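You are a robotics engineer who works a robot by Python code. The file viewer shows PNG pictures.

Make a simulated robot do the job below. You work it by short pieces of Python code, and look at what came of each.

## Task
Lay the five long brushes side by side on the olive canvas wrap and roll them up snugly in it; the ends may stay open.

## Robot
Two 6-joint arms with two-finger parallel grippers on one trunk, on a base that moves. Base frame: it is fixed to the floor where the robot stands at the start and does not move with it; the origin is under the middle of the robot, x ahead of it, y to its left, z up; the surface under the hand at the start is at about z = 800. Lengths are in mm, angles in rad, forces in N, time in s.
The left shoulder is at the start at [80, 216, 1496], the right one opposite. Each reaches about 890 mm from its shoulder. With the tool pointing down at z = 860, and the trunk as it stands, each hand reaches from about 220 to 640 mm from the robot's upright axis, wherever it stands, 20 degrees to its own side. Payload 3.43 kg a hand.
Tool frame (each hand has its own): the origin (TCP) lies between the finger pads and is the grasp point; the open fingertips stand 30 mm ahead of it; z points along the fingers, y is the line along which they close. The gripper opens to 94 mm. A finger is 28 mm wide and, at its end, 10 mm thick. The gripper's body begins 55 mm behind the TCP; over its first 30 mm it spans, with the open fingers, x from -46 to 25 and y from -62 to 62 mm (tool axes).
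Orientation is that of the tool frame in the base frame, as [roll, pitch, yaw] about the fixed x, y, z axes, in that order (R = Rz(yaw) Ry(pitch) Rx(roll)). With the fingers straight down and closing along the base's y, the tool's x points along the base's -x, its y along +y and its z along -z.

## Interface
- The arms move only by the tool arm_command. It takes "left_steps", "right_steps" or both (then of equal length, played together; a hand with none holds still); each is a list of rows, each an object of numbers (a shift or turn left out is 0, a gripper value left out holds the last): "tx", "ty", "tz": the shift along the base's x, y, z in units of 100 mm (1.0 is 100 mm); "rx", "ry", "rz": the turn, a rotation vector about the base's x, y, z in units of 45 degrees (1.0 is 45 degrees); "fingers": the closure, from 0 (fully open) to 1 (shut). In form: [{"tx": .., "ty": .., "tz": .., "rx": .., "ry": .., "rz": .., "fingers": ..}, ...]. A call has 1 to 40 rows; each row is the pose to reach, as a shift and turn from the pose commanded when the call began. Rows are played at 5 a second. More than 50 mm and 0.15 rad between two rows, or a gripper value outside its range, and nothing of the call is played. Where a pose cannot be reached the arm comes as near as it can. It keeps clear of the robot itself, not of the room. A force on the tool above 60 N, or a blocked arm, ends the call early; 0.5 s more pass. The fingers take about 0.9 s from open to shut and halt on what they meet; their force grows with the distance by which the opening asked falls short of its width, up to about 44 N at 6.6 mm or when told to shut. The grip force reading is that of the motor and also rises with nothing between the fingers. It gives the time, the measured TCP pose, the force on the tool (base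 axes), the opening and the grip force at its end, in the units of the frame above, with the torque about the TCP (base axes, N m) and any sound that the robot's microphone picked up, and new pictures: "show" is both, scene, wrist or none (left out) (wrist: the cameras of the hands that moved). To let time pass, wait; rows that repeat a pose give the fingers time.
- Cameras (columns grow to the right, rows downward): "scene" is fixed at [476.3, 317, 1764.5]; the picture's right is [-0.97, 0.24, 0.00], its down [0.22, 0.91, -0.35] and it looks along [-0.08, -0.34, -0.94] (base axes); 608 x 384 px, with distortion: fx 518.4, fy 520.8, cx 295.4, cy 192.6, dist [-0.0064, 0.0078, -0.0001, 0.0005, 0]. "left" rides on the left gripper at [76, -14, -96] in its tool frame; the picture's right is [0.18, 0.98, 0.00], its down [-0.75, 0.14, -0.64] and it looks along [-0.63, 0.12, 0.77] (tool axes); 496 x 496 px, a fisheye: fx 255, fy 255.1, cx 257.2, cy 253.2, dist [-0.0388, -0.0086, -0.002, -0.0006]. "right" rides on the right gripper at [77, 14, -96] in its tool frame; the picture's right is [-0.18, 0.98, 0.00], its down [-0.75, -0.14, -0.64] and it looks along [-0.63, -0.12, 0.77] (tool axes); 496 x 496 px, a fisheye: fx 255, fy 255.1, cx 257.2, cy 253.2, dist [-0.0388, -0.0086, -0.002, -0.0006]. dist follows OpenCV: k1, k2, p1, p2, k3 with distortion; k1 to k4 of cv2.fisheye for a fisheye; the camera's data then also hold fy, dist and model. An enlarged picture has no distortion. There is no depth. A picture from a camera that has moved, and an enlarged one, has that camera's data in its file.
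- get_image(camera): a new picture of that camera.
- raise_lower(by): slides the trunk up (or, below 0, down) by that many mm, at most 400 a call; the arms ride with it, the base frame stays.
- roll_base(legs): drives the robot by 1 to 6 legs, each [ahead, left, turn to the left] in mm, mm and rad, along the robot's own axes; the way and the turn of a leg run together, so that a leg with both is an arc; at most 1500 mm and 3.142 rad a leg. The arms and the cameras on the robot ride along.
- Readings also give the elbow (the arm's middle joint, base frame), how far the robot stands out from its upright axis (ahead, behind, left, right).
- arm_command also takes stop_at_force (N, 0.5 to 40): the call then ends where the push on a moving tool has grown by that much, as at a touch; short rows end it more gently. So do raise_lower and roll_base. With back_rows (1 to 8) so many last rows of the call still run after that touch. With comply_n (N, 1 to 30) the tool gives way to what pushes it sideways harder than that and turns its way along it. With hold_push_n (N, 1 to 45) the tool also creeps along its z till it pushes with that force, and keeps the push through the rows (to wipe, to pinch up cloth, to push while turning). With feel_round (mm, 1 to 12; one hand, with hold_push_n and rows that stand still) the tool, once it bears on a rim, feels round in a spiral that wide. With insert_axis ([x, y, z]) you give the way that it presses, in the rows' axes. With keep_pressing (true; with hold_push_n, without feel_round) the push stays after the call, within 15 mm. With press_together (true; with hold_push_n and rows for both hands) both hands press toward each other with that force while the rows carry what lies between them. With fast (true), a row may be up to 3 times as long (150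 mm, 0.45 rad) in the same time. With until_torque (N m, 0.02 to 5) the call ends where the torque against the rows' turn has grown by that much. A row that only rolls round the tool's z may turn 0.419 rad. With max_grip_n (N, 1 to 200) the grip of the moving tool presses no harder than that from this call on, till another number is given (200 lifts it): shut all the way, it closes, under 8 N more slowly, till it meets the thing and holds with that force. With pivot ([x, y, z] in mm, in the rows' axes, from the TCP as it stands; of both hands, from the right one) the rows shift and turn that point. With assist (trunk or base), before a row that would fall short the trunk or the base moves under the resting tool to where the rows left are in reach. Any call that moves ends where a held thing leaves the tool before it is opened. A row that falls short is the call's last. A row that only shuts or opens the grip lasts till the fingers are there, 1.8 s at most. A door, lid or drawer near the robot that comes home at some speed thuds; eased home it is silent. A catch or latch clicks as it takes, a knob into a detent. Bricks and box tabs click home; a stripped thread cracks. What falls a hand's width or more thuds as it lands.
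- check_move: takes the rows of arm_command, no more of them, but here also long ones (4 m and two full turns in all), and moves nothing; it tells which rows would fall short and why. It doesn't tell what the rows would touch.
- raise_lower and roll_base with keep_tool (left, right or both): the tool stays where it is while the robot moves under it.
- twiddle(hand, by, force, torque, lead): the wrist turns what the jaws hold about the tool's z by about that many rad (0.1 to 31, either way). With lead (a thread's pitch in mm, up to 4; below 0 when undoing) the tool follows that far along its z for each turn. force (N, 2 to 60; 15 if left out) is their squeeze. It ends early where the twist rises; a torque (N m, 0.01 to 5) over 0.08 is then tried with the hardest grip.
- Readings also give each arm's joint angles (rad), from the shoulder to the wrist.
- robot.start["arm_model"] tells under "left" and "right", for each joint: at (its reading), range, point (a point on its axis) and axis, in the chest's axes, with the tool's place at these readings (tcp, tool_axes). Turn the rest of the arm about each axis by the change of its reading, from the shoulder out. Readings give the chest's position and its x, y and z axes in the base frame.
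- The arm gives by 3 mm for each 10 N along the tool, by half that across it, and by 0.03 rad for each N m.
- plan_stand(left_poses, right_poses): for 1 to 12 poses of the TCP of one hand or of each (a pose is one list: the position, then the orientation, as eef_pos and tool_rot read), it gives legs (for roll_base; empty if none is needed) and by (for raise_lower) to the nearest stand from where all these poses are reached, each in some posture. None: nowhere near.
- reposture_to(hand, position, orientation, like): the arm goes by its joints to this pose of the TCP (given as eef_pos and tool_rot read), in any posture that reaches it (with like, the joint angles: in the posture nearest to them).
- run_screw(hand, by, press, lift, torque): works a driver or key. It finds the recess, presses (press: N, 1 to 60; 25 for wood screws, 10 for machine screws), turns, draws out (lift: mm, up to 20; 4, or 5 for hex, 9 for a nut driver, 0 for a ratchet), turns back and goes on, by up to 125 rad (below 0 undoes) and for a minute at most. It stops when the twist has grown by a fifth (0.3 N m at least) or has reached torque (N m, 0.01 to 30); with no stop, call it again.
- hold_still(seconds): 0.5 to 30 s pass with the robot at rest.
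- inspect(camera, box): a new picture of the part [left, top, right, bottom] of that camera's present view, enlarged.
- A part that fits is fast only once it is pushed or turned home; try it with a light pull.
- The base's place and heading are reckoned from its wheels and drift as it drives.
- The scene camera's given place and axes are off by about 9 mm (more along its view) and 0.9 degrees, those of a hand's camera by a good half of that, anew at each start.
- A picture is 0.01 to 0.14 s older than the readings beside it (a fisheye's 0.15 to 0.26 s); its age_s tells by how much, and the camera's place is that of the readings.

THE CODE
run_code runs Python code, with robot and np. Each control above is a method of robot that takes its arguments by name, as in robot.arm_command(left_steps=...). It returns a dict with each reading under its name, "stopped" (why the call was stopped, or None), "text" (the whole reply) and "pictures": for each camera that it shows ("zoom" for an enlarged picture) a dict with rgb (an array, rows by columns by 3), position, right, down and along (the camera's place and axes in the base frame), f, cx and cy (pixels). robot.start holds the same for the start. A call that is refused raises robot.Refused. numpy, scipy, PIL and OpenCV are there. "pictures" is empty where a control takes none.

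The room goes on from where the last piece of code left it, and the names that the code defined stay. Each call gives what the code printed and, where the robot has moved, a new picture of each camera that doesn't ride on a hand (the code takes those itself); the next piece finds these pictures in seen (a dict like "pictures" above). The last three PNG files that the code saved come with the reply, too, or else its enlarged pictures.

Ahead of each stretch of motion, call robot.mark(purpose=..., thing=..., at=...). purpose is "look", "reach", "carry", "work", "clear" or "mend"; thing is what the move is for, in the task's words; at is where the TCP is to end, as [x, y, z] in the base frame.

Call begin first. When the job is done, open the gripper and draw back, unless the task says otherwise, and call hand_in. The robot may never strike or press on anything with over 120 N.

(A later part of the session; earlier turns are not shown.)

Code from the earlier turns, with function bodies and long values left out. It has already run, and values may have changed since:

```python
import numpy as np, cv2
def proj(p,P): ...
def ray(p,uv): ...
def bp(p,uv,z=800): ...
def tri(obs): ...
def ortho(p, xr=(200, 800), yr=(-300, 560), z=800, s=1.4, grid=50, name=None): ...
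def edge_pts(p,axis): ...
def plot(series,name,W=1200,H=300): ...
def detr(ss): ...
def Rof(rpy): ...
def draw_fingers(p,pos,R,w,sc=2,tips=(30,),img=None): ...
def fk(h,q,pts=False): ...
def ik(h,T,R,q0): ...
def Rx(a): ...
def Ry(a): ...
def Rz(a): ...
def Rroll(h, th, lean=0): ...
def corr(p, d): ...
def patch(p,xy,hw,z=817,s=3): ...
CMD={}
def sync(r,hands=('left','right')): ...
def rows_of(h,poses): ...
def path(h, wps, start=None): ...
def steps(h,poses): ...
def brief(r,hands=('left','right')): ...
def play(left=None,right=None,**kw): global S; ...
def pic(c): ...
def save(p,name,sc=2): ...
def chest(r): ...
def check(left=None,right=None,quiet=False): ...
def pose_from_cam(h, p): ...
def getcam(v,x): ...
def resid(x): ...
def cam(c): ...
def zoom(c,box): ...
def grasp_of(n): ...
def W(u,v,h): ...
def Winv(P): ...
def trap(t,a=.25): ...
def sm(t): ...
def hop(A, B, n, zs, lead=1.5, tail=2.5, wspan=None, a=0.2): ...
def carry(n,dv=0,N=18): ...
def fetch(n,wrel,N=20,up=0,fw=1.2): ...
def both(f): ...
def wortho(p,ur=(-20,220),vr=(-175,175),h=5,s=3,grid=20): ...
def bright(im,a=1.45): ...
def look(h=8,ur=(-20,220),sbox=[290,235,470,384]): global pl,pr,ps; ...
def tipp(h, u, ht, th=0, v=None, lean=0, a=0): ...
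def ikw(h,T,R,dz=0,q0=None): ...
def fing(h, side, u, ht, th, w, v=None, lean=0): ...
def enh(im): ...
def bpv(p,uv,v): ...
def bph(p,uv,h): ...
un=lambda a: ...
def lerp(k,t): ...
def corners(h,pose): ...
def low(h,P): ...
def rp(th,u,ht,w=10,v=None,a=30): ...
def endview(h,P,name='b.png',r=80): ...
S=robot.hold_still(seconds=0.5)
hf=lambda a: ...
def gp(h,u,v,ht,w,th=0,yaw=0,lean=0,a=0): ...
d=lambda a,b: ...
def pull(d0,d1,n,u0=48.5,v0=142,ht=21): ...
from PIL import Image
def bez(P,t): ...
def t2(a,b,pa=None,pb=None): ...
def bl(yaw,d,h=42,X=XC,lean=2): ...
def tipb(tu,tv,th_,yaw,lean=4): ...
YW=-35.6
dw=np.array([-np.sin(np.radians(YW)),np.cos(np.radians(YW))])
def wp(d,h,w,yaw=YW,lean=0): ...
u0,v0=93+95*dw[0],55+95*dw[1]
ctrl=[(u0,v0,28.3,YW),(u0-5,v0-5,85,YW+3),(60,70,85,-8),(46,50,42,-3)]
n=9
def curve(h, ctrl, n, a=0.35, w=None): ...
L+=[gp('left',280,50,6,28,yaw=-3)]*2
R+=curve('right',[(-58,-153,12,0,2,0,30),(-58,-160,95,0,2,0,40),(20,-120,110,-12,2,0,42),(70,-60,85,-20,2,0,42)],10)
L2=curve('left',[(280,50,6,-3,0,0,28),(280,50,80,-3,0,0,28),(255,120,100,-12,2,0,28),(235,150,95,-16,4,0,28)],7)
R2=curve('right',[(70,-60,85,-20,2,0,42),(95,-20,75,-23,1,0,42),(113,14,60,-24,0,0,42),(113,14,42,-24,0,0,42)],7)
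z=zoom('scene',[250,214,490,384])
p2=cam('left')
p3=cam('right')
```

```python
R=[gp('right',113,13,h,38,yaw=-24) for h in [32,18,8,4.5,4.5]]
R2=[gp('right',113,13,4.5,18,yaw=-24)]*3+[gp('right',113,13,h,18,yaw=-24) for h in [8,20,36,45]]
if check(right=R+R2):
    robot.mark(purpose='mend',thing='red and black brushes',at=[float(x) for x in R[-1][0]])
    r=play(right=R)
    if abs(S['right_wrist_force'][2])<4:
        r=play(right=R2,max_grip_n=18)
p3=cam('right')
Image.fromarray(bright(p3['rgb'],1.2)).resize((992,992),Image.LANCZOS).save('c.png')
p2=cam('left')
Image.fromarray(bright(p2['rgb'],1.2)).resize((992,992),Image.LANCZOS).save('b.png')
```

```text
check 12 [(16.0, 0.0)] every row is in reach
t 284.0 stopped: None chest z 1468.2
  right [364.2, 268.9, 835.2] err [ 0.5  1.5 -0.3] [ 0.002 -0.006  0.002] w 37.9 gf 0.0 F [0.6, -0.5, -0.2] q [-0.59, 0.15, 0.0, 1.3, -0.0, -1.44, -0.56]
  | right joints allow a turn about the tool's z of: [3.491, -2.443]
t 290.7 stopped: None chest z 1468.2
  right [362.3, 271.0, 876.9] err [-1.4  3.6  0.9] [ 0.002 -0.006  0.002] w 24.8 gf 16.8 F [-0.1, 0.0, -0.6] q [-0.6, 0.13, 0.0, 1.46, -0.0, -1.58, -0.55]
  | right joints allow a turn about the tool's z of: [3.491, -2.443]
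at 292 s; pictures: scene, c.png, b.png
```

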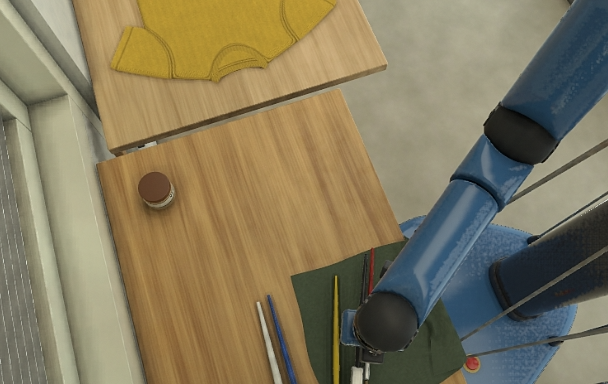

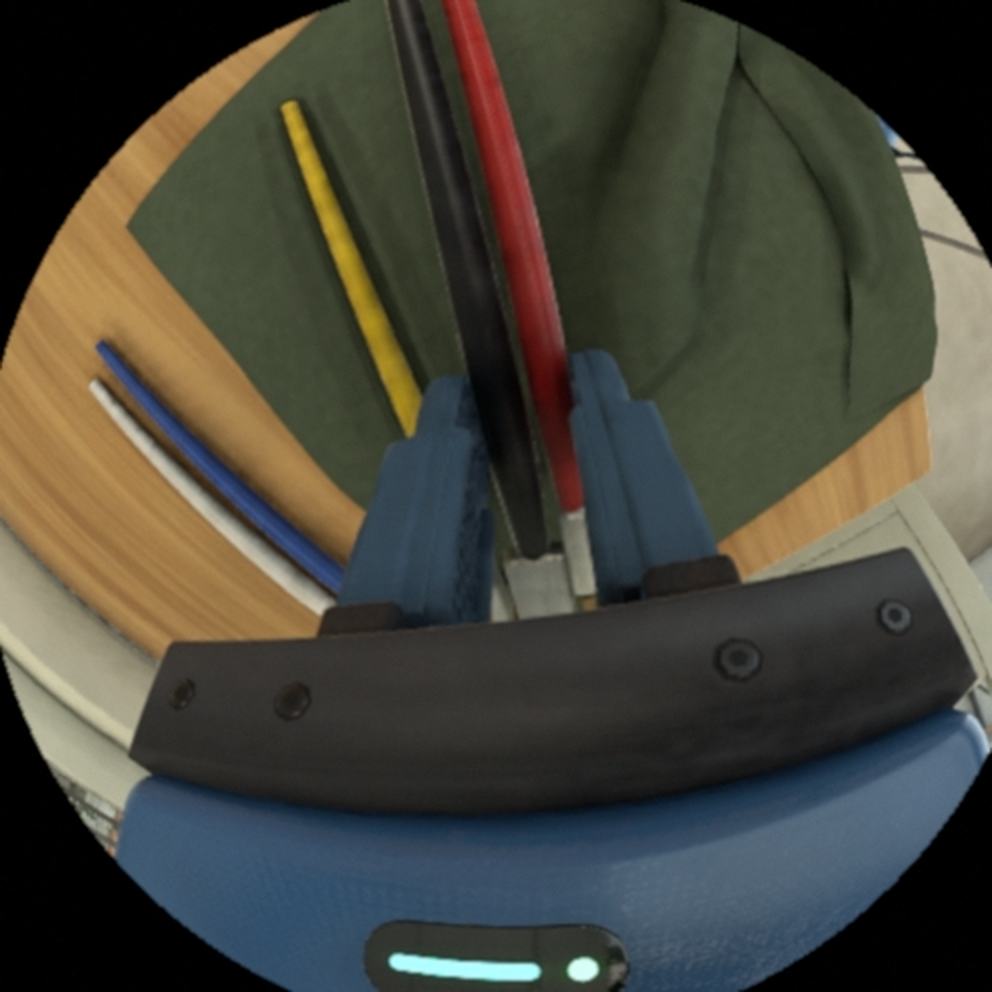

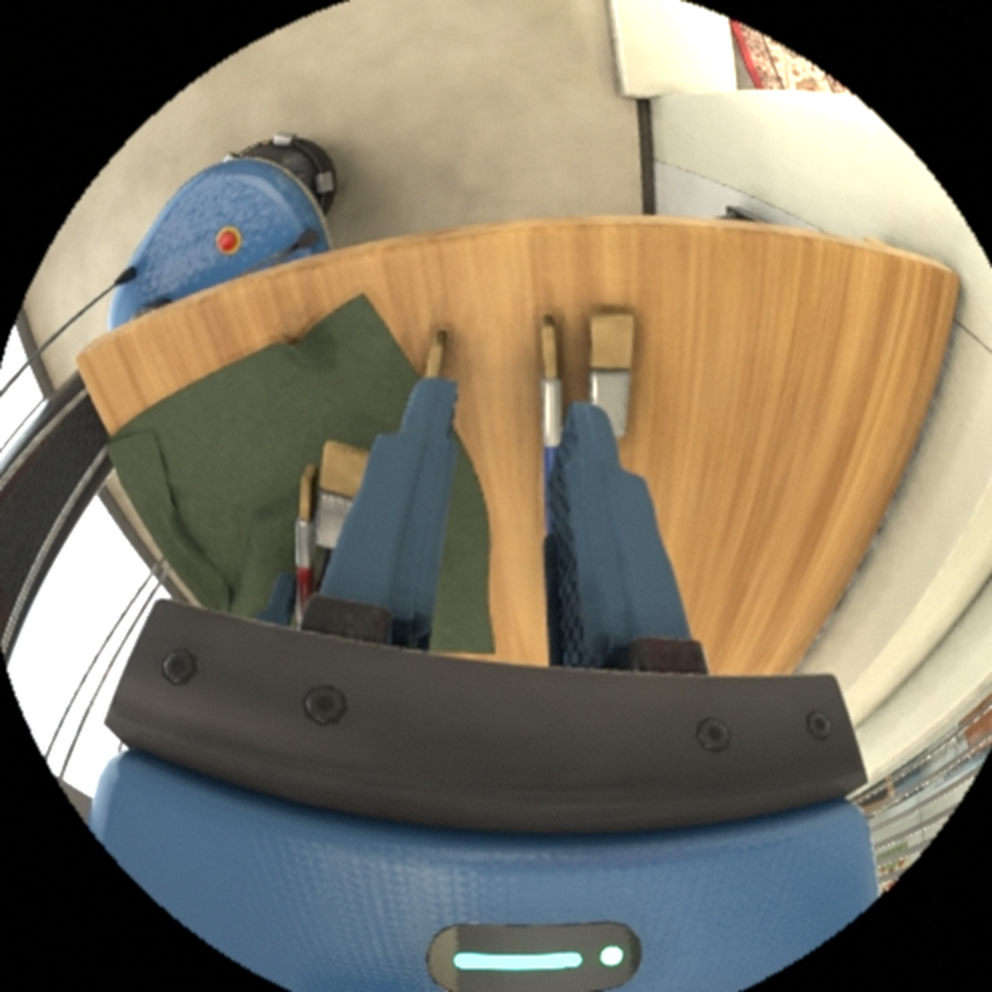

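```python
ps=cam('scene')
print(np.round(Winv(bph(ps,(340,90),0)) if False else 0))
for uv in [(340,90),(97.5,164)]:
    o=bph(ps,uv,0); print(np.round(o,1))
R=curve('right',[(113,13,45,-24,0,0,18),(118,-20,85,-22,0,0,18),(150,-285,95,0,0,0,18),(150,-285,3.5,0,0,0,18)],13,a=0.25)
R+=[gp('right',150,-285,3.5,42)]*1
L=[tuple(CMD['left'])]*3+curve('left',[(235,150,95,-16,4,0,28),(205,120,80,-17,2,0,26),(186.5,102,70,-17.5,0,0,24),(186.5,102,32,-17.5,0,0,24)],10)
L+=[L[-1]]
if check(left=L,right=R):
    robot.mark(purpose='mend',thing='red and black brushes',at=[float(x) for x in R[-1][0]])
    r=play(left=L,right=R)
p2=cam('left')
Image.fromarray(bright(p2['rgb'],1.2)).resize((992,992),Image.LANCZOS).save('b.png')
Image.fromarray(wortho(p2,ur=(100,320),vr=(-20,200),h=10,s=4,grid=20)).save('a.png')
p3=cam('right')
Image.fromarray(bright(p3['rgb'],1.2)).resize((992,992),Image.LANCZOS).save('c.png')
```

```text
0
[ -23.1 -471.1   -0. ]
[ 495.4 -462.5    0. ]
check 14 [(13.1, 0.013), (44.8, 0.063)] every row is in reach
t 297.2 stopped: None chest z 1468.2
  left [431.1, 364.0, 863.9] err [0.8 2.3 0.9] [ 0.003 -0.001  0.005] w 25.2 gf 0.1 F [0.5, 0.3, 0.5] q [-0.28, 0.2, 0.0, 1.32, -0.0, -1.52, -1.59]
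  right [421.6, -23.6, 835.4] err [-1.3  3.4  0.9] [ 0.005 -0.001 -0.   ] w 41.6 gf 0.1 F [0.0, 0.2, -0.9] q [0.19, 0.08, 0.0, 1.39, 0.0, -1.47, -1.77]
  | left joints allow a turn about the tool's z of: [1.396, -4.538]
  | right joints allow a turn about the tool's z of: [4.712, -1.222]
at 297 s; pictures: scene, b.png, a.png, c.png
```

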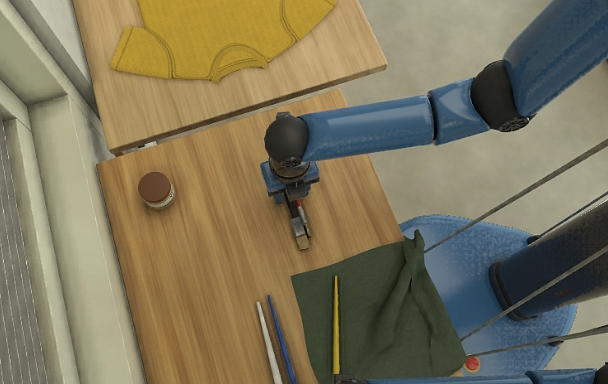

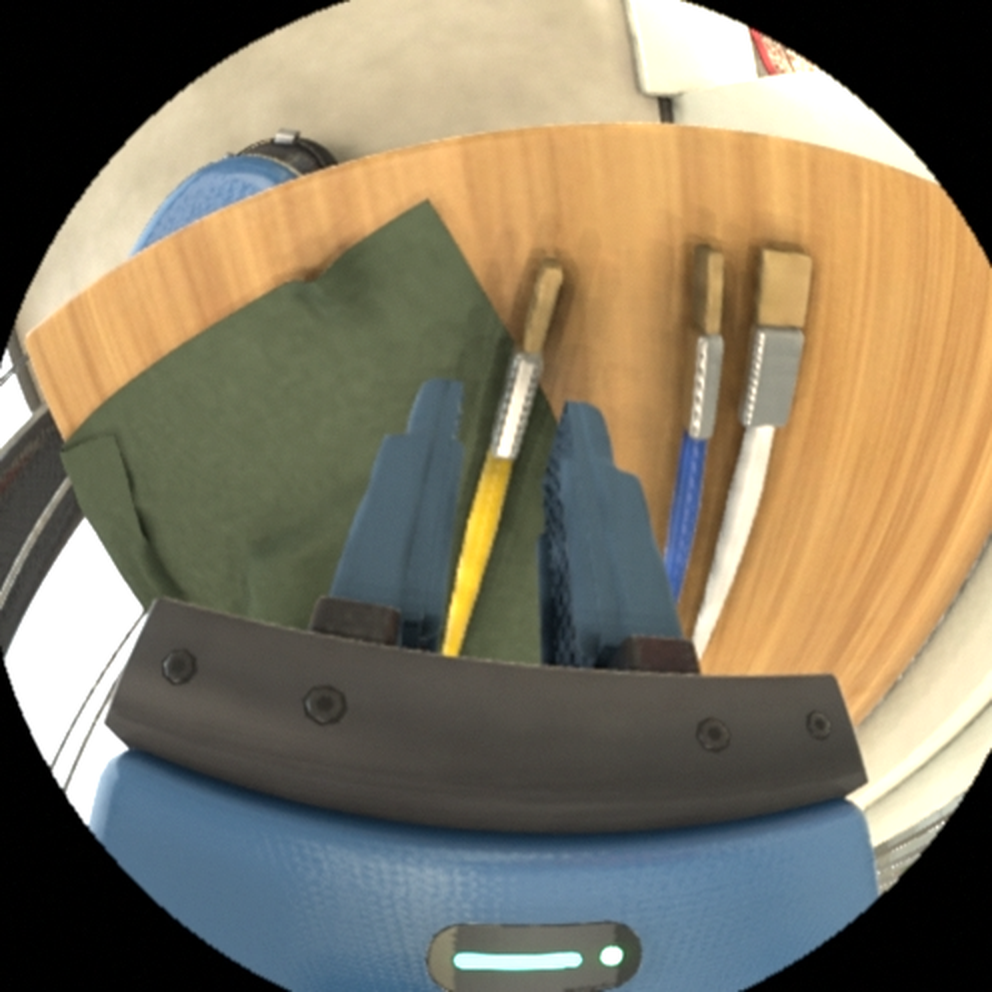

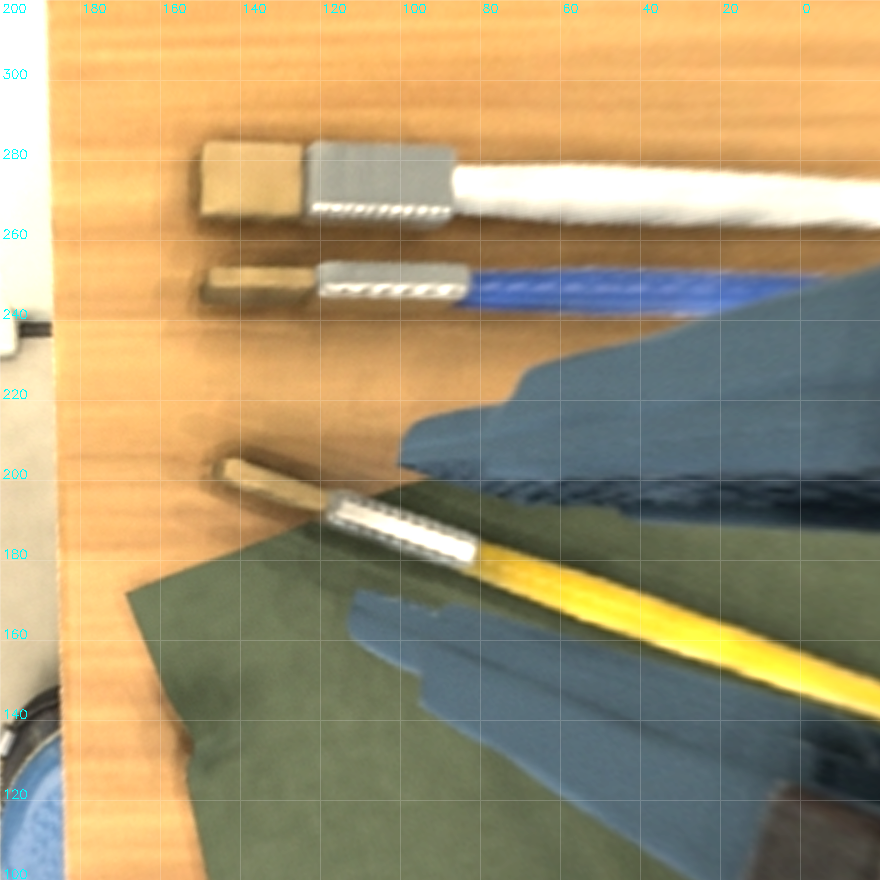

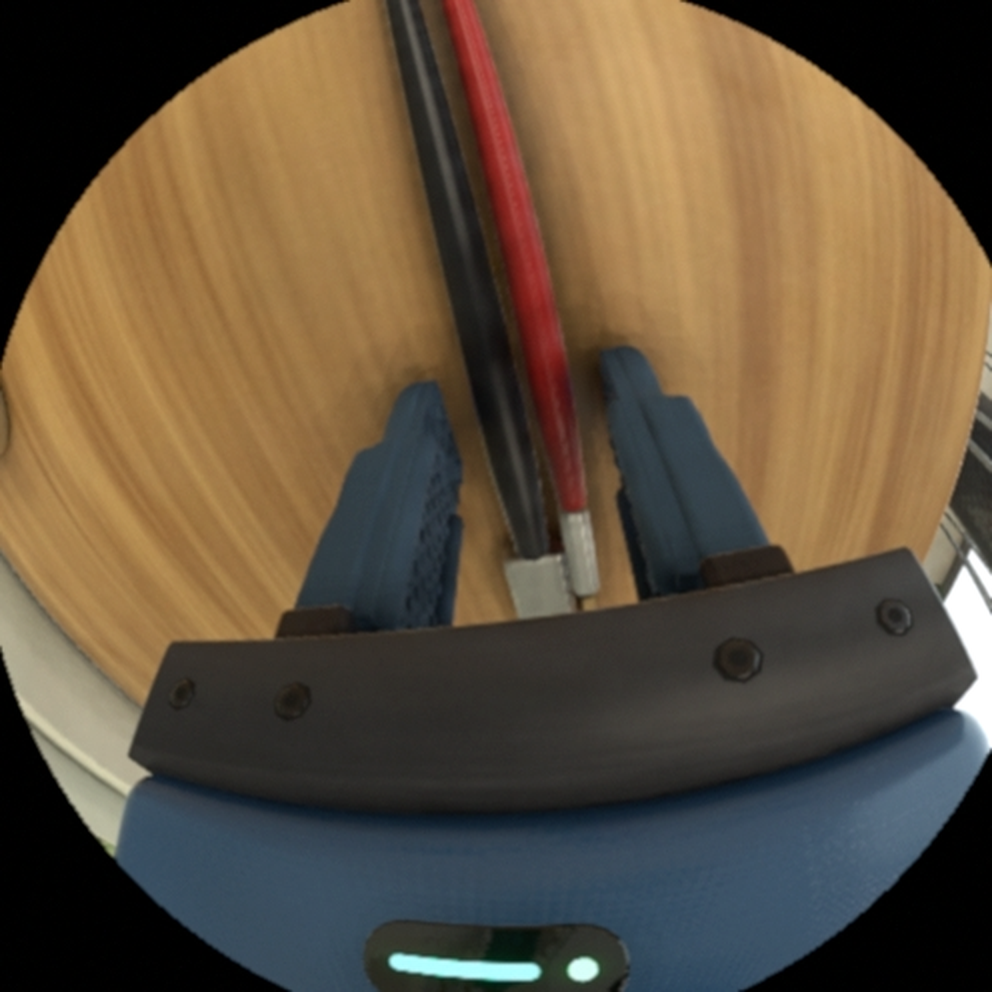

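```python
L=[gp('left',186,98,h,24,yaw=-17.5) for h in [22,11,6]]+[gp('left',186,98,6,0,yaw=-17.5)]
L+=curve('left',[(186,98,6,-17.5,0,0,0),(186,98,62,-17.5,0,0,0),(306,116,70,-1,0,0,0),(306,116,4.5,-1,0,0,0)],10,a=0.25)
L+=[gp('left',306,116,4.5,20,yaw=-1)]
L2=curve('left',[(306,116,4.5,-1,0,0,20),(306,116,65,-1,0,0,20),(200,142,85,15,0,0,28),(162,141,42,20,0,0,28)],8)
R=curve('right',[(150,-285,3.5,0,0,0,42),(150,-285,70,0,0,0,42),(150,-260,75,0,0,0,34),(155,-240,75,0,0,0,30)],5)
R+=[R[-1]]*(len(L)-len(R))
R2=curve('right',[(155,-240,75,0,0,0,30),(165,-180,80,0,0,0,28),(177,-108,70,-2,0,0,28),(177,-108,42,-2,0,0,28)],8)
L2.append(L2[-1]);R2.append(R2[-1])
if check(left=L+L2,right=R+R2):
    robot.mark(purpose='mend',thing='yellow brush',at=[float(x) for x in L[-1][0]])
    r=play(left=L[:4],right=R[:4],max_grip_n=200)
    if 5<S['left_grip_width']<14:
        r=play(left=L[4:],right=R[4:])
        robot.mark(purpose='mend',thing='olive canvas wrap',at=[float(x) for x in L2[-1][0]])
        r=play(left=L2,right=R2)
p2=cam('left')
Image.fromarray(wortho(p2,ur=(100,330),vr=(0,220),h=2,s=4,grid=20)).save('a.png')
p3=cam('right')
Image.fromarray(wortho(p3,ur=(100,330),vr=(-220,0),h=2,s=4,grid=20)).save('c.png')
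```

```text
check 24 [(32.0, 0.08), (28.2, 0.008)] left hand would fall short: row 14, 15 (row 14: the arm is stretched; short by 4.0 mm and 0.0 rad; another posture of the arm reaches the last pose; with assist the robot looks for a place from which the rows are in reach)
at 297 s; pictures: scene, a.png, c.png
```

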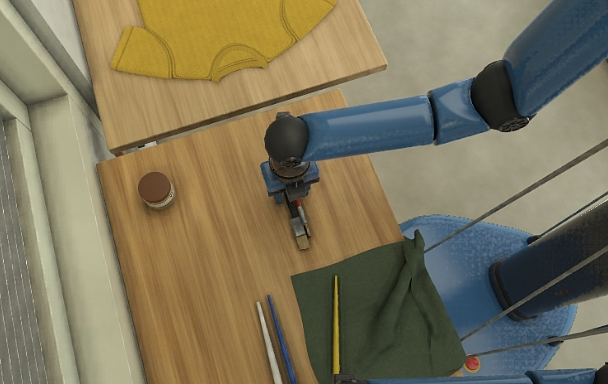

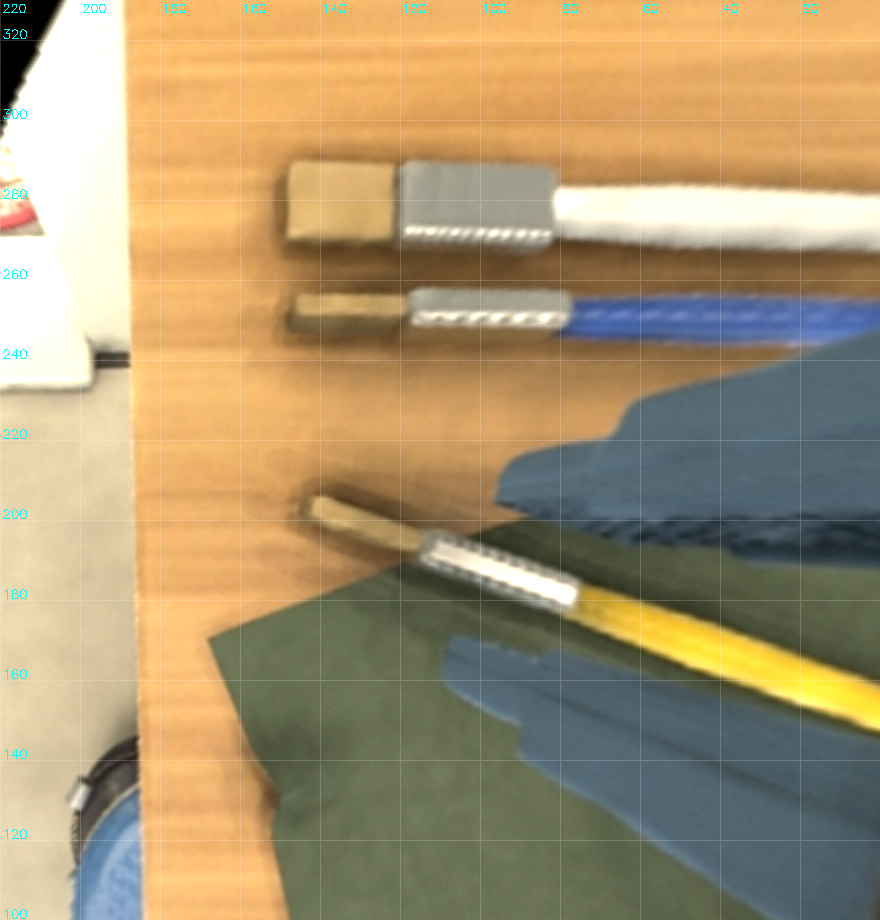

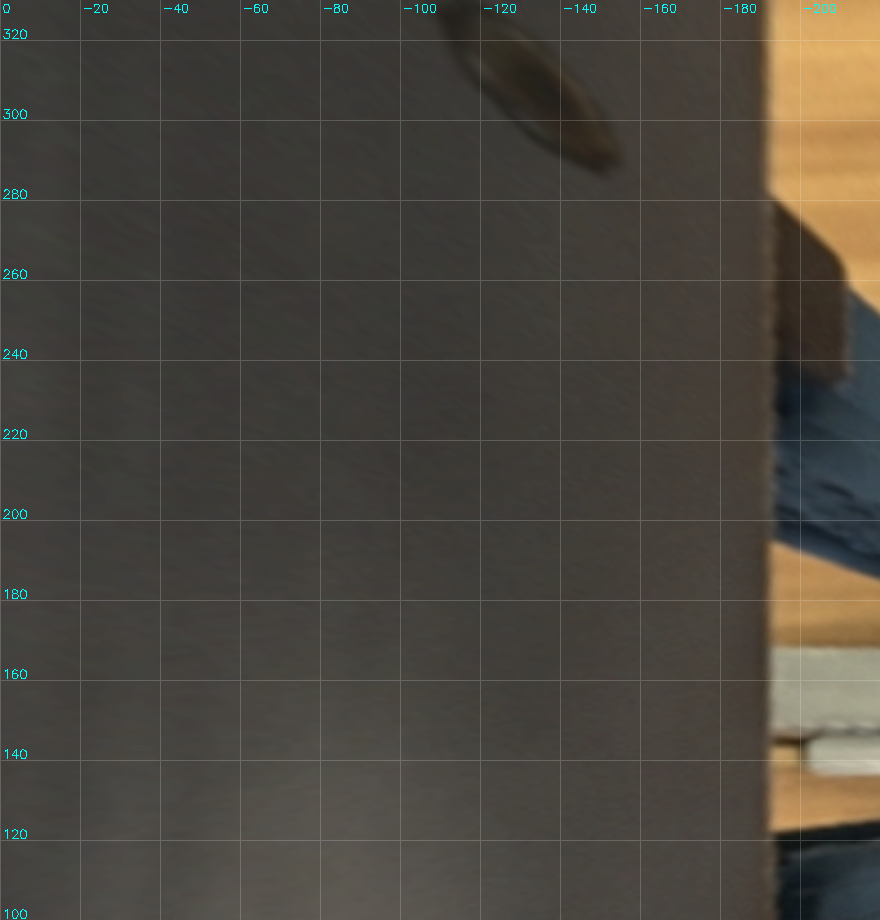

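```python
L=[gp('left',186,98,h,24,yaw=-17.5) for h in [22,11,6]]+[gp('left',186,98,6,0,yaw=-17.5)]
L+=curve('left',[(186,98,6,-17.5,0,0,0),(186,98,62,-17.5,0,0,0),(306,116,70,-1,0,-7,0),(306,116,5,-1,0,-7,0)],10,a=0.25)
L+=[gp('left',306,116,5,20,yaw=-1,th=-7)]
L2=curve('left',[(306,116,5,-1,0,-7,20),(302,116,65,-1,0,-7,20),(200,142,85,15,0,0,28),(162,141,42,20,0,0,28)],8)
L2.append(L2[-1])
if check(left=L+L2,right=R+R2):
    robot.mark(purpose='mend',thing='yellow brush',at=[float(x) for x in L[-1][0]])
    r=play(left=L[:4],right=R[:4],max_grip_n=200)
    if 5<S['left_grip_width']<14:
        r=play(left=L[4:],right=R[4:])
        robot.mark(purpose='mend',thing='olive canvas wrap',at=[float(x) for x in L2[-1][0]])
        r=play(left=L2,right=R2)
p2=cam('left')
Image.fromarray(wortho(p2,ur=(100,330),vr=(0,220),h=2,s=4,grid=20)).save('a.png')
p3=cam('right')
Image.fromarray(wortho(p3,ur=(100,330),vr=(-220,0),h=2,s=4,grid=20)).save('c.png')
```

```text
check 24 [(30.6, 0.085), (28.2, 0.008)] every row is in reach
t 298.6 stopped: None chest z 1468.2
  left [431.1, 360.3, 836.9] err [ 1.   2.6 -0.1] [ 0.003 -0.     0.005] w 7.9 gf 43.7 F [-0.2, -0.9, 0.0] q [-0.29, 0.22, 0.0, 1.21, -0.0, -1.43, -1.58]
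  right [421.2, 13.2, 906.9] err [-2.2  3.5  1.3] [ 0.001 -0.004  0.001] w 31.5 gf 0.1 F [0.6, -0.2, 0.7] q [0.09, 0.05, 0.0, 1.65, 0.0, -1.69, -1.66]
  | left joints allow a turn about the tool's z of: [1.396, -4.538]
  | right joints allow a turn about the tool's z of: [4.538, -1.222]
t 301.3 stopped: None chest z 1468.9
  left [545.8, 385.8, 835.5] err [ 1.   1.4 -0.3] [0.003 0.003 0.003] w 20.6 gf 0.0 F [-0.1, 0.0, -0.4] q [-0.2, 0.56, 0.0, 0.67, -0.03, -1.11, -1.37]
  right [425.2, 20.2, 906.6] err [0.6 1.9 0.6] [ 0.001 -0.002  0.001] w 29.6 gf 0.1 F [0.1, -0.4, -0.5] q [0.07, 0.05, 0.0, 1.65, 0.0, -1.69, -1.64]
  | left joints allow a turn about the tool's z of: [1.571, -4.363]
  | right joints allow a turn about the tool's z of: [4.538, -1.222]
t 303.5 stopped: None chest z 1468.6
  left [402.6, 402.2, 873.0] err [-0.4  3.5  0. ] [ 0.005  0.003 -0.003] w 27.5 gf 0.0 F [-0.9, -0.5, 0.6] q [-0.2, 0.1, 0.0, 1.48, -0.0, -1.58, -1.02]
  right [435.4, 153.6, 872.9] err [-1.2  2.  -0.1] [ 0.003 -0.002 -0.004] w 28.8 gf 0.1 F [-0.2, 0.0, 0.3] q [-0.26, 0.15, 0.0, 1.41, 0.0, -1.56, -1.28]
  | left joints allow a turn about the tool's z of: [1.92, -4.014]
  | right joints allow a turn about the tool's z of: [4.189, -1.745]
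at 303 s; pictures: scene, a.png, c.png
```

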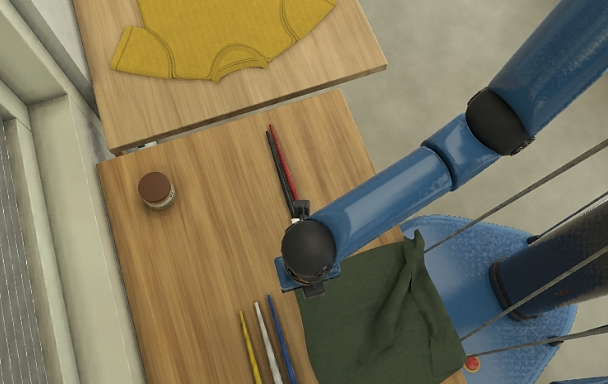

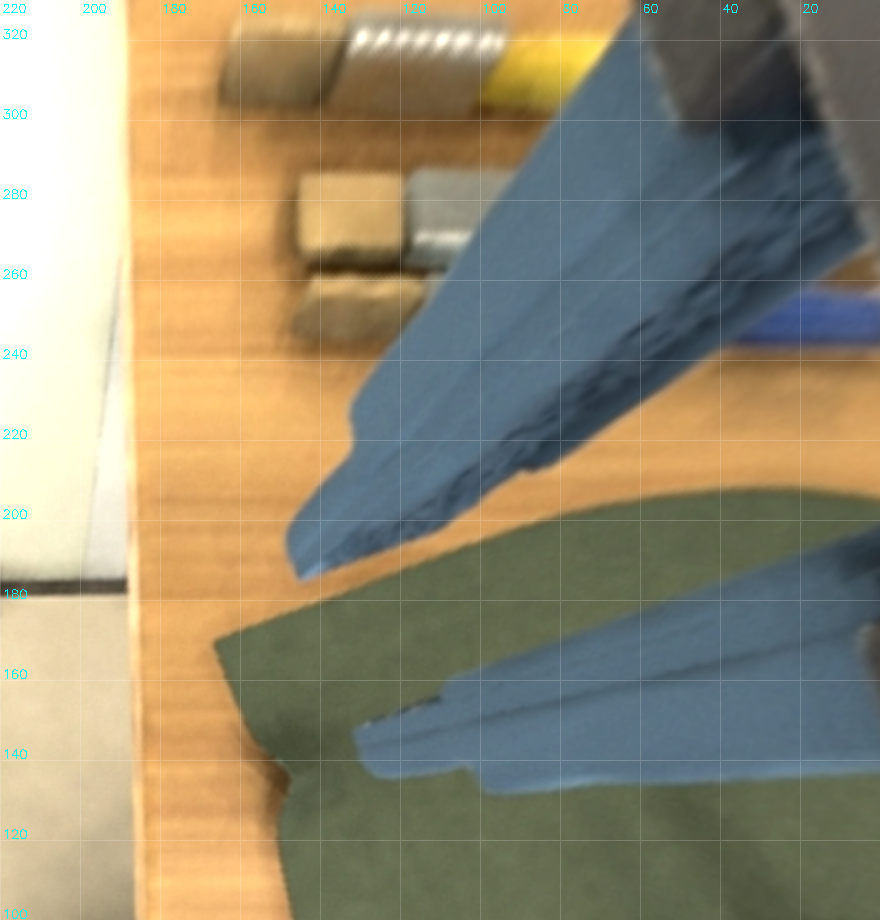

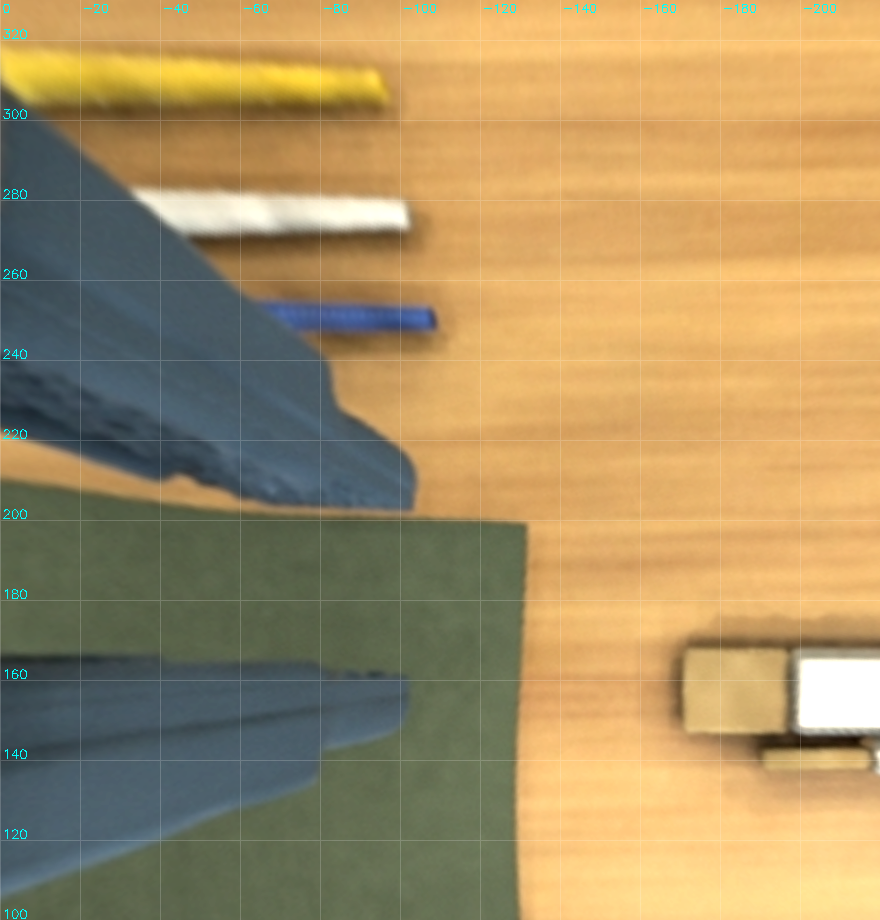

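```python
def LR(h,w): return gp('left',160.5,136.5,h,w,yaw=20),gp('right',181,-112,h,w,yaw=-1.5)
L=[LR(h,28)[0] for h in [32,17,7,3,3]]; R=[LR(h,28)[1] for h in [32,17,7,3,3]]
if check(left=L,right=R):
    robot.mark(purpose='mend',thing='olive canvas wrap',at=[float(x) for x in L[-1][0]])
    r=play(left=L,right=R)
    L=[LR(3,w)[0] for w in [28,28,28,0]]; R=[LR(3,w)[1] for w in [28,28,28,0]]
    r=play(left=L,right=R,hold_push_n=5)
print(CMD['left'][0],CMD['right'][0],CMD['left'][2])
p2=cam('left'); p3=cam('right')
Image.fromarray(bright(p2['rgb'],1.2)).resize((992,992),Image.LANCZOS).save('b.png')
Image.fromarray(bright(p3['rgb'],1.2)).resize((992,992),Image.LANCZOS).save('c.png')
```

```text
check 5 [(15.0, 0.0), (15.0, 0.009)] every row is in reach
t 304.6 stopped: None chest z 1468.6
  left [401.6, 395.2, 833.3] err [-0.2  1.1 -0.7] [ 0.005  0.003 -0.003] w 27.5 gf 0.1 F [-0.2, -0.2, 0.0] q [-0.22, 0.12, 0.0, 1.33, -0.0, -1.46, -1.0]
  right [439.5, 150.6, 834.9] err [-1.4  2.7  0.9] [ 0.004 -0.003 -0.004] w 28.8 gf 0.0 F [-0.1, -0.5, 0.5] q [-0.25, 0.18, 0.0, 1.25, 0.0, -1.43, -1.3]
  | left joints allow a turn about the tool's z of: [1.92, -4.014]
  | right joints allow a turn about the tool's z of: [4.189, -1.571]
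t 310.4 stopped: None chest z 1467.6
  left [401.3, 395.3, 830.9] err [-0.5  1.2 -3.1] [0.008 0.003 0.005] w 1.7 gf 28.5 F [-0.6, 0.6, 4.6] q [-0.22, 0.12, 0.0, 1.32, -0.01, -1.45, -1.0]
  right [439.2, 149.7, 831.5] err [-1.7  1.8 -2.5] [ 0.002 -0.005 -0.004] w 2.2 gf 11.4 F [-0.8, -0.6, 5.2] q [-0.25, 0.19, 0.0, 1.23, 0.0, -1.42, -1.3]
  | left joints allow a turn about the tool's z of: [1.92, -4.014]
  | right joints allow a turn about the tool's z of: [4.189, -1.571]
[401.3 395.3 830.9] [439.2 149.7 831.5] 0
at 310 s; pictures: scene, b.png, c.png
```

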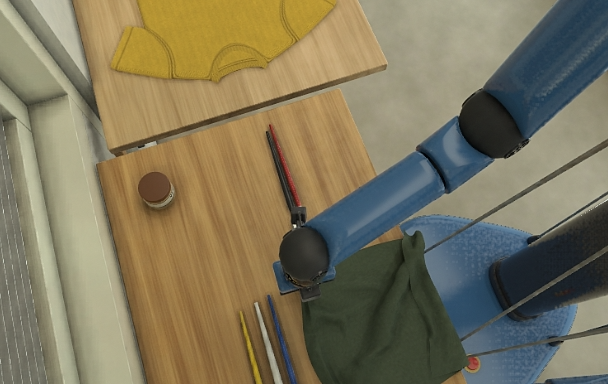

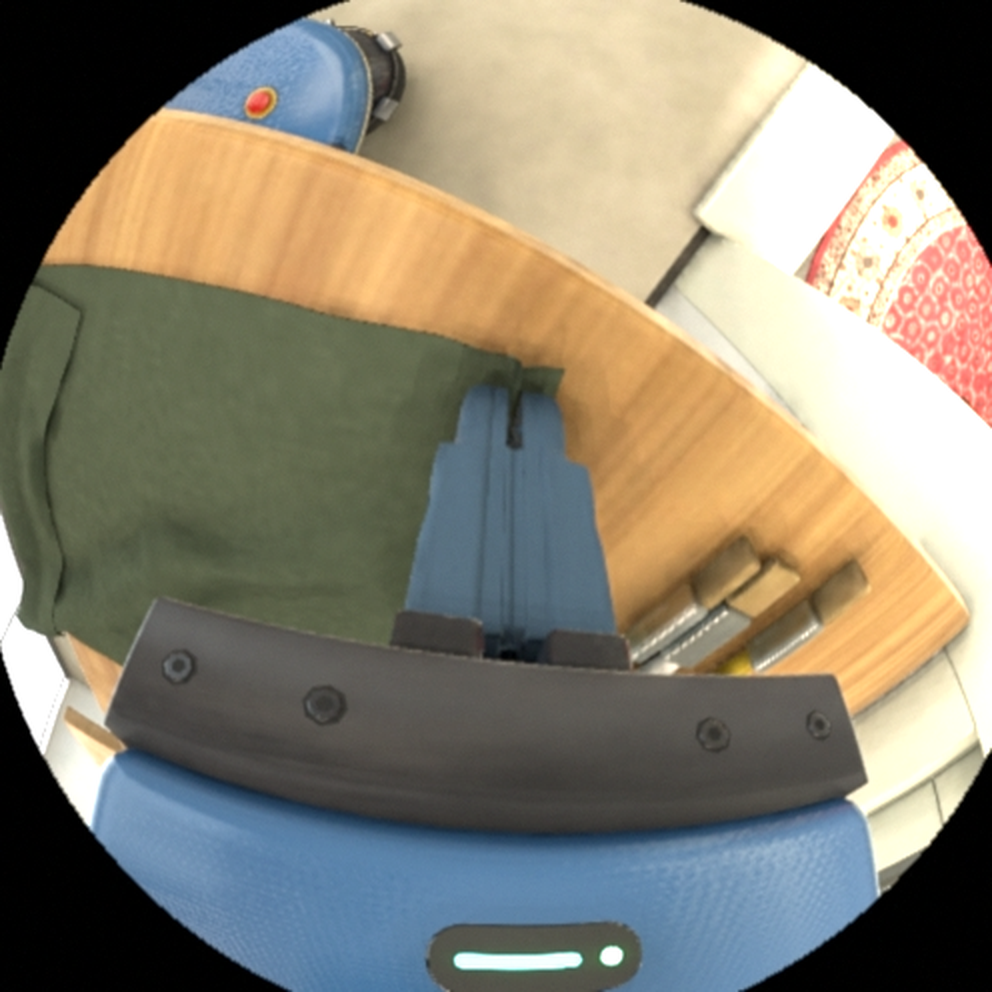

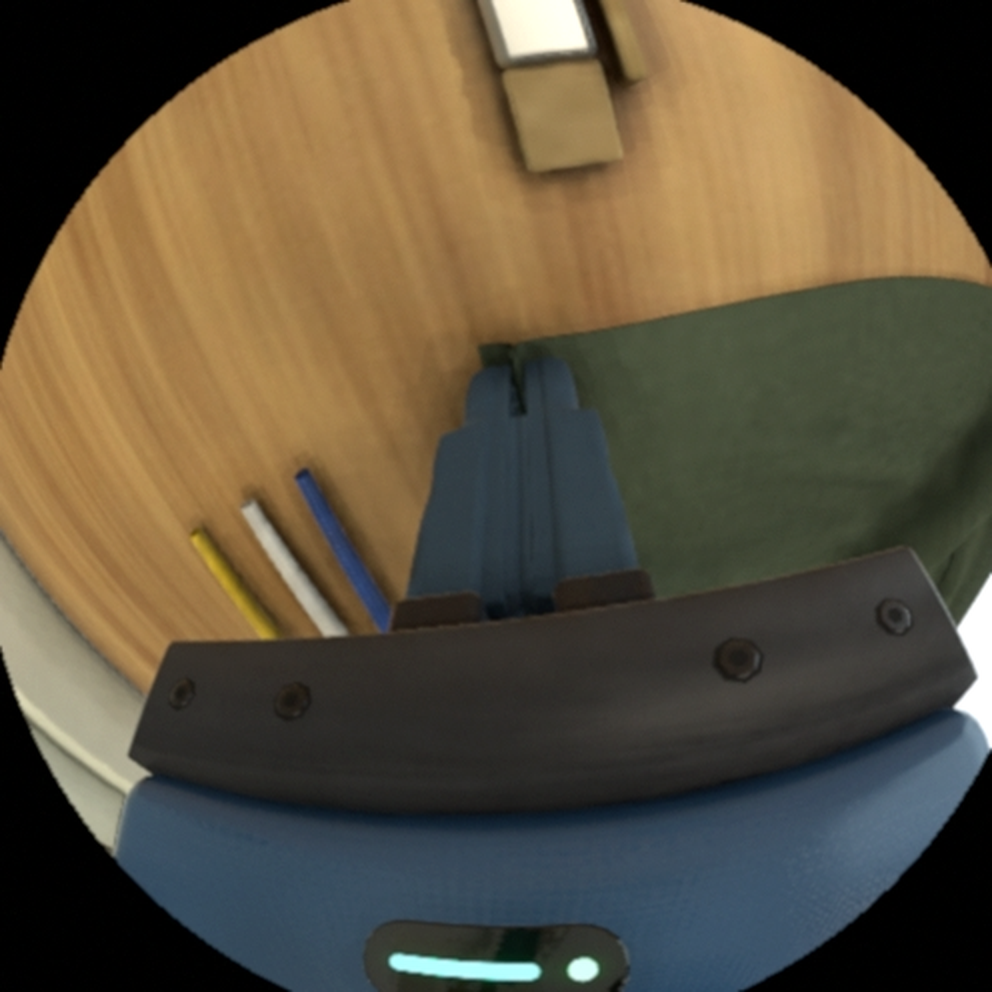

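```python
for h in ('left','right'):
    CMD[h][0]=CMD[h][0]-np.array([0,0,1.5]); CMD[h][2]=0
cl=[(160.5,138,0,20,0,0,0),(165,134,70,5,0,0,0),(110,132,250,0,0,0,0),(20,132,310,0,0,5,0),(-42,132,285,0,0,12,0)]
cr=[(181,-110,0,-1.5,0,0,0),(175,-118,70,0,0,0,0),(110,-122,250,0,0,0,0),(20,-122,310,0,0,5,0),(-42,-122,285,0,0,12,0)]
L=curve('left',cl,15,a=0.25); R=curve('right',cr,15,a=0.25)
L+=[L[-1]]*2;R+=[R[-1]]*2
ok=check(left=L,right=R)
if ok:
    robot.mark(purpose='mend',thing='olive canvas wrap',at=[float(x) for x in L[-1][0]])
    r=play(left=L,right=R)
    p2=cam('left'); p3=cam('right')
    Image.fromarray(bright(p2['rgb'],1.2)).resize((992,992),Image.LANCZOS).save('b.png')
    Image.fromarray(bright(p3['rgb'],1.2)).resize((992,992),Image.LANCZOS).save('c.png')
    z=zoom('scene',[330,200,560,384]); Image.fromarray(bright(z['rgb'])).resize((1150,920),Image.LANCZOS).save('a.png')
```

```text
check 17 [(43.1, 0.052), (44.2, 0.029)] left hand would fall short: row 7, 8, 9, 10, 11, 12, 13, 14, 15, 16, 17 (row 7: joint 5 at its end (1 is at the shoulder); short by 21.0 mm and 0.017 rad; no clear posture reaches the last pose from here; with assist the robot looks for a place from which the rows are in reach)
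right hand would fall short: row 7, 8, 9, 10, 11, 12, 13, 14, 15, 16, 17 (row 7: joint 5 at its end (1 is at the shoulder); short by 21.0 mm and 0.017 rad; no clear posture reaches the last pose from here; with assist the robot looks for a place from which the rows are in reach)
at 310 s; pictures: scene
```

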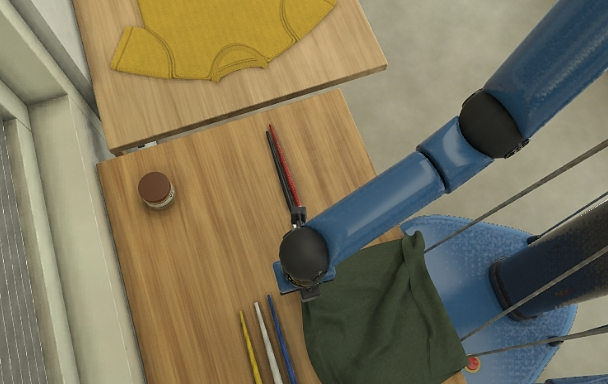

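```python
def ok_rows(L,R):
    try:
        return check(left=L,right=R,quiet=True)
    except Exception as e:
        return 'ERR '+str(e)[:60]
for (u,h,th) in [(-42,250,-20),(-42,220,-15),(-42,200,-10),(-50,170,0),(-60,140,0),(-20,280,-25),(0,300,-30),(-42,270,-30),(-60,190,-10),(-70,120,0)]:
    cl=[(160.5,138,0,20,0,0,0),(165,134,70,5,0,0,0),(110,132,h*0.85,0,0,th,0),(u+50,132,h*1.08,0,0,th,0),(u,132,h,0,0,th,0)]
    cr=[(181,-110,0,-1.5,0,0,0),(175,-118,70,0,0,0,0),(110,-122,h*0.85,0,0,th,0),(u+50,-122,h*1.08,0,0,th,0),(u,-122,h,0,0,th,0)]
    L=curve('left',cl,15,a=0.25); R=curve('right',cr,15,a=0.25)
    print((u,h,th),ok_rows(L,R))
```

```text
check 15 [(39.2, 0.068), (40.6, 0.054)] left hand would fall short: row 11, 12, 13, 14, 15 (row 11: joint 3 at its end (1 is at the shoulder); short by 4.0 mm and 0.0 rad; the last pose is in reach with the trunk moved by 50.0 mm; with assist the robot looks for a place from which the rows are in reach)
right hand would fall short: row 11, 12, 13, 14, 15 (row 11: joint 3 at its end (1 is at the shoulder); short by 4.0 mm and 0.0 rad; the last pose is in reach with the trunk moved by 50.0 mm; with assist the robot looks for a place from which the rows are in reach)
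(-42, 250, -20) False
check 15 [(35.4, 0.059), (36.8, 0.04)] left hand would fall short: row 15 (row 15: joint 3 at its end (1 is at the shoulder); short by 7.0 mm and 0.0 rad; the last pose is in reach with the trunk moved by 50.0 mm; with assist the robot looks for a place from which the rows are in reach)
right hand would fall short: row 15 (row 15: joint 3 at its end (1 is at the shoulder); short by 7.0 mm and 0.0 rad; the last pose is in reach with the trunk moved by 50.0 mm; with assist the robot looks for a place from which the rows are in reach)
(-42, 220, -15) False
(-42, 200, -10) True
(-50, 170, 0) True
(-60, 140, 0) True
check 15 [(42.0, 0.079), (43.2, 0.067)] left hand would fall short: row 11, 12, 13, 14, 15 (row 11: joint 3 at its end (1 is at the shoulder); short by 22.0 mm and 0.017 rad; no clear posture reaches the last pose from here; it does with the base -71.0 mm ahead and 71.0 to the left; with assist the robot looks for a place from which the rows are in reach)
right hand would fall short: row 11, 12, 13, 14, 15 (row 11: joint 3 at its end (1 is at the shoulder); short by 21.0 mm and 0.017 rad; no clear posture reaches the last pose from here; it does with the base -100.0 mm ahead and 0.0 to the left; with assist the robot looks for a place from which the rows are in reach)
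(-20, 280, -25) False
check 15 [(43.8, 0.09), (44.8, 0.081)] left hand would fall short: row 10, 11, 12, 13, 14, 15 (row 10: joint 3 at its end (1 is at the shoulder); short by 7.0 mm and 0.017 rad; no clear posture reaches the last pose from here; it does with the base -71.0 mm ahead and 71.0 to the left; with assist the robot looks for a place from which the rows are in reach)
right hand would fall short: row 10, 11, 12, 13, 14, 15 (row 10: joint 3 at its end (1 is at the shoulder); short by 6.0 mm and 0.0 rad; no clear posture reaches the last pose from here; it does with the base -100.0 mm ahead and 0.0 to the left; with assist the robot looks for a place from which the rows are in reach)
(0, 300, -30) False
check 15 [(41.9, 0.09), (43.2, 0.081)] left hand would fall short: row 10, 11, 12, 13, 14, 15 (row 10: joint 3 at its end (1 is at the shoulder); short by 5.0 mm and 0.0 rad; no clear posture reaches the last pose from here; it does with the base -71.0 mm ahead and 71.0 to the left; with assist the robot looks for a place from which the rows are in reach)
right hand would fall short: row 10, 11, 12, 13, 14, 15 (row 10: joint 3 at its end (1 is at the shoulder); short by 4.0 mm and 0.0 rad; no clear posture reaches the last pose from here; it does with the base -100.0 mm ahead and 0.0 to the left; with assist the robot looks for a place from which the rows are in reach)
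(-42, 270, -30) False
(-60, 190, -10) True
(-70, 120, 0) True
at 310 s; pictures: scene
```

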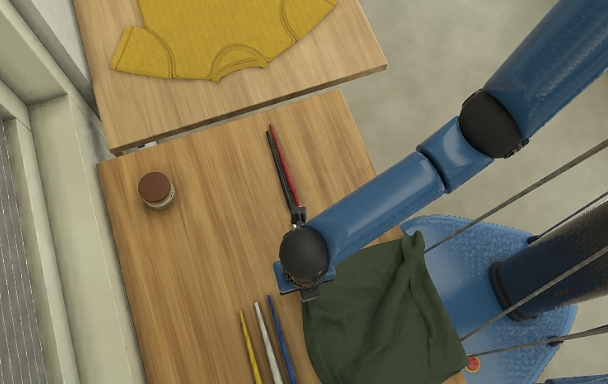

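```python
u,h,th=-62,190,-10
cl=[(160.5,138,0,20,0,0,0),(165,134,70,5,0,0,0),(110,132,h*0.95,0,0,th,0),(u+60,132,h*1.15,0,0,th,0),(u,132,h,0,0,th,0)]
cr=[(181,-110,0,-1.5,0,0,0),(175,-118,70,0,0,0,0),(110,-122,h*0.95,0,0,th,0),(u+60,-122,h*1.15,0,0,th,0),(u,-122,h,0,0,th,0)]
L=curve('left',cl,13,a=0.3); R=curve('right',cr,13,a=0.3)
L+=[L[-1]]*2;R+=[R[-1]]*2
ok=check(left=L,right=R)
if ok:
    robot.mark(purpose='mend',thing='olive canvas wrap',at=[float(x) for x in L[-1][0]])
    r=play(left=L,right=R)
    p2=cam('left'); p3=cam('right')
    Image.fromarray(bright(p2['rgb'],1.2)).resize((992,992),Image.LANCZOS).save('b.png')
    Image.fromarray(bright(p3['rgb'],1.2)).resize((992,992),Image.LANCZOS).save('c.png')
    z=zoom('scene',[330,200,560,384]); Image.fromarray(bright(z['rgb'])).resize((1150,920),Image.LANCZOS).save('a.png')
```

```text
check 15 [(38.8, 0.062), (40.4, 0.031)] every row is in reach
t 313.6 stopped: None chest z 1469.5
  left [175.2, 373.6, 1020.4] err [ 0.1  1.  -0.1] [-0.005  0.004  0.   ] w 1.7 gf 29.5 F [0.6, 0.0, 0.3] q [-0.63, -0.56, 0.0, 2.5, -0.1, -1.8, -0.97]
  right [194.1, 118.4, 1020.0] err [-0.  -0.9 -0.5] [ 0.007 -0.001 -0.   ] w 2.0 gf 11.4 F [-0.4, 0.1, -0.1] q [-0.63, -0.56, 0.0, 2.5, -0.1, -1.79, -0.97]
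  | left joints allow a turn about the tool's z of: [1.92, -3.84]
  | right joints allow a turn about the tool's z of: [3.84, -1.92]
at 315 s; pictures: scene, b.png, c.png, a.png
```

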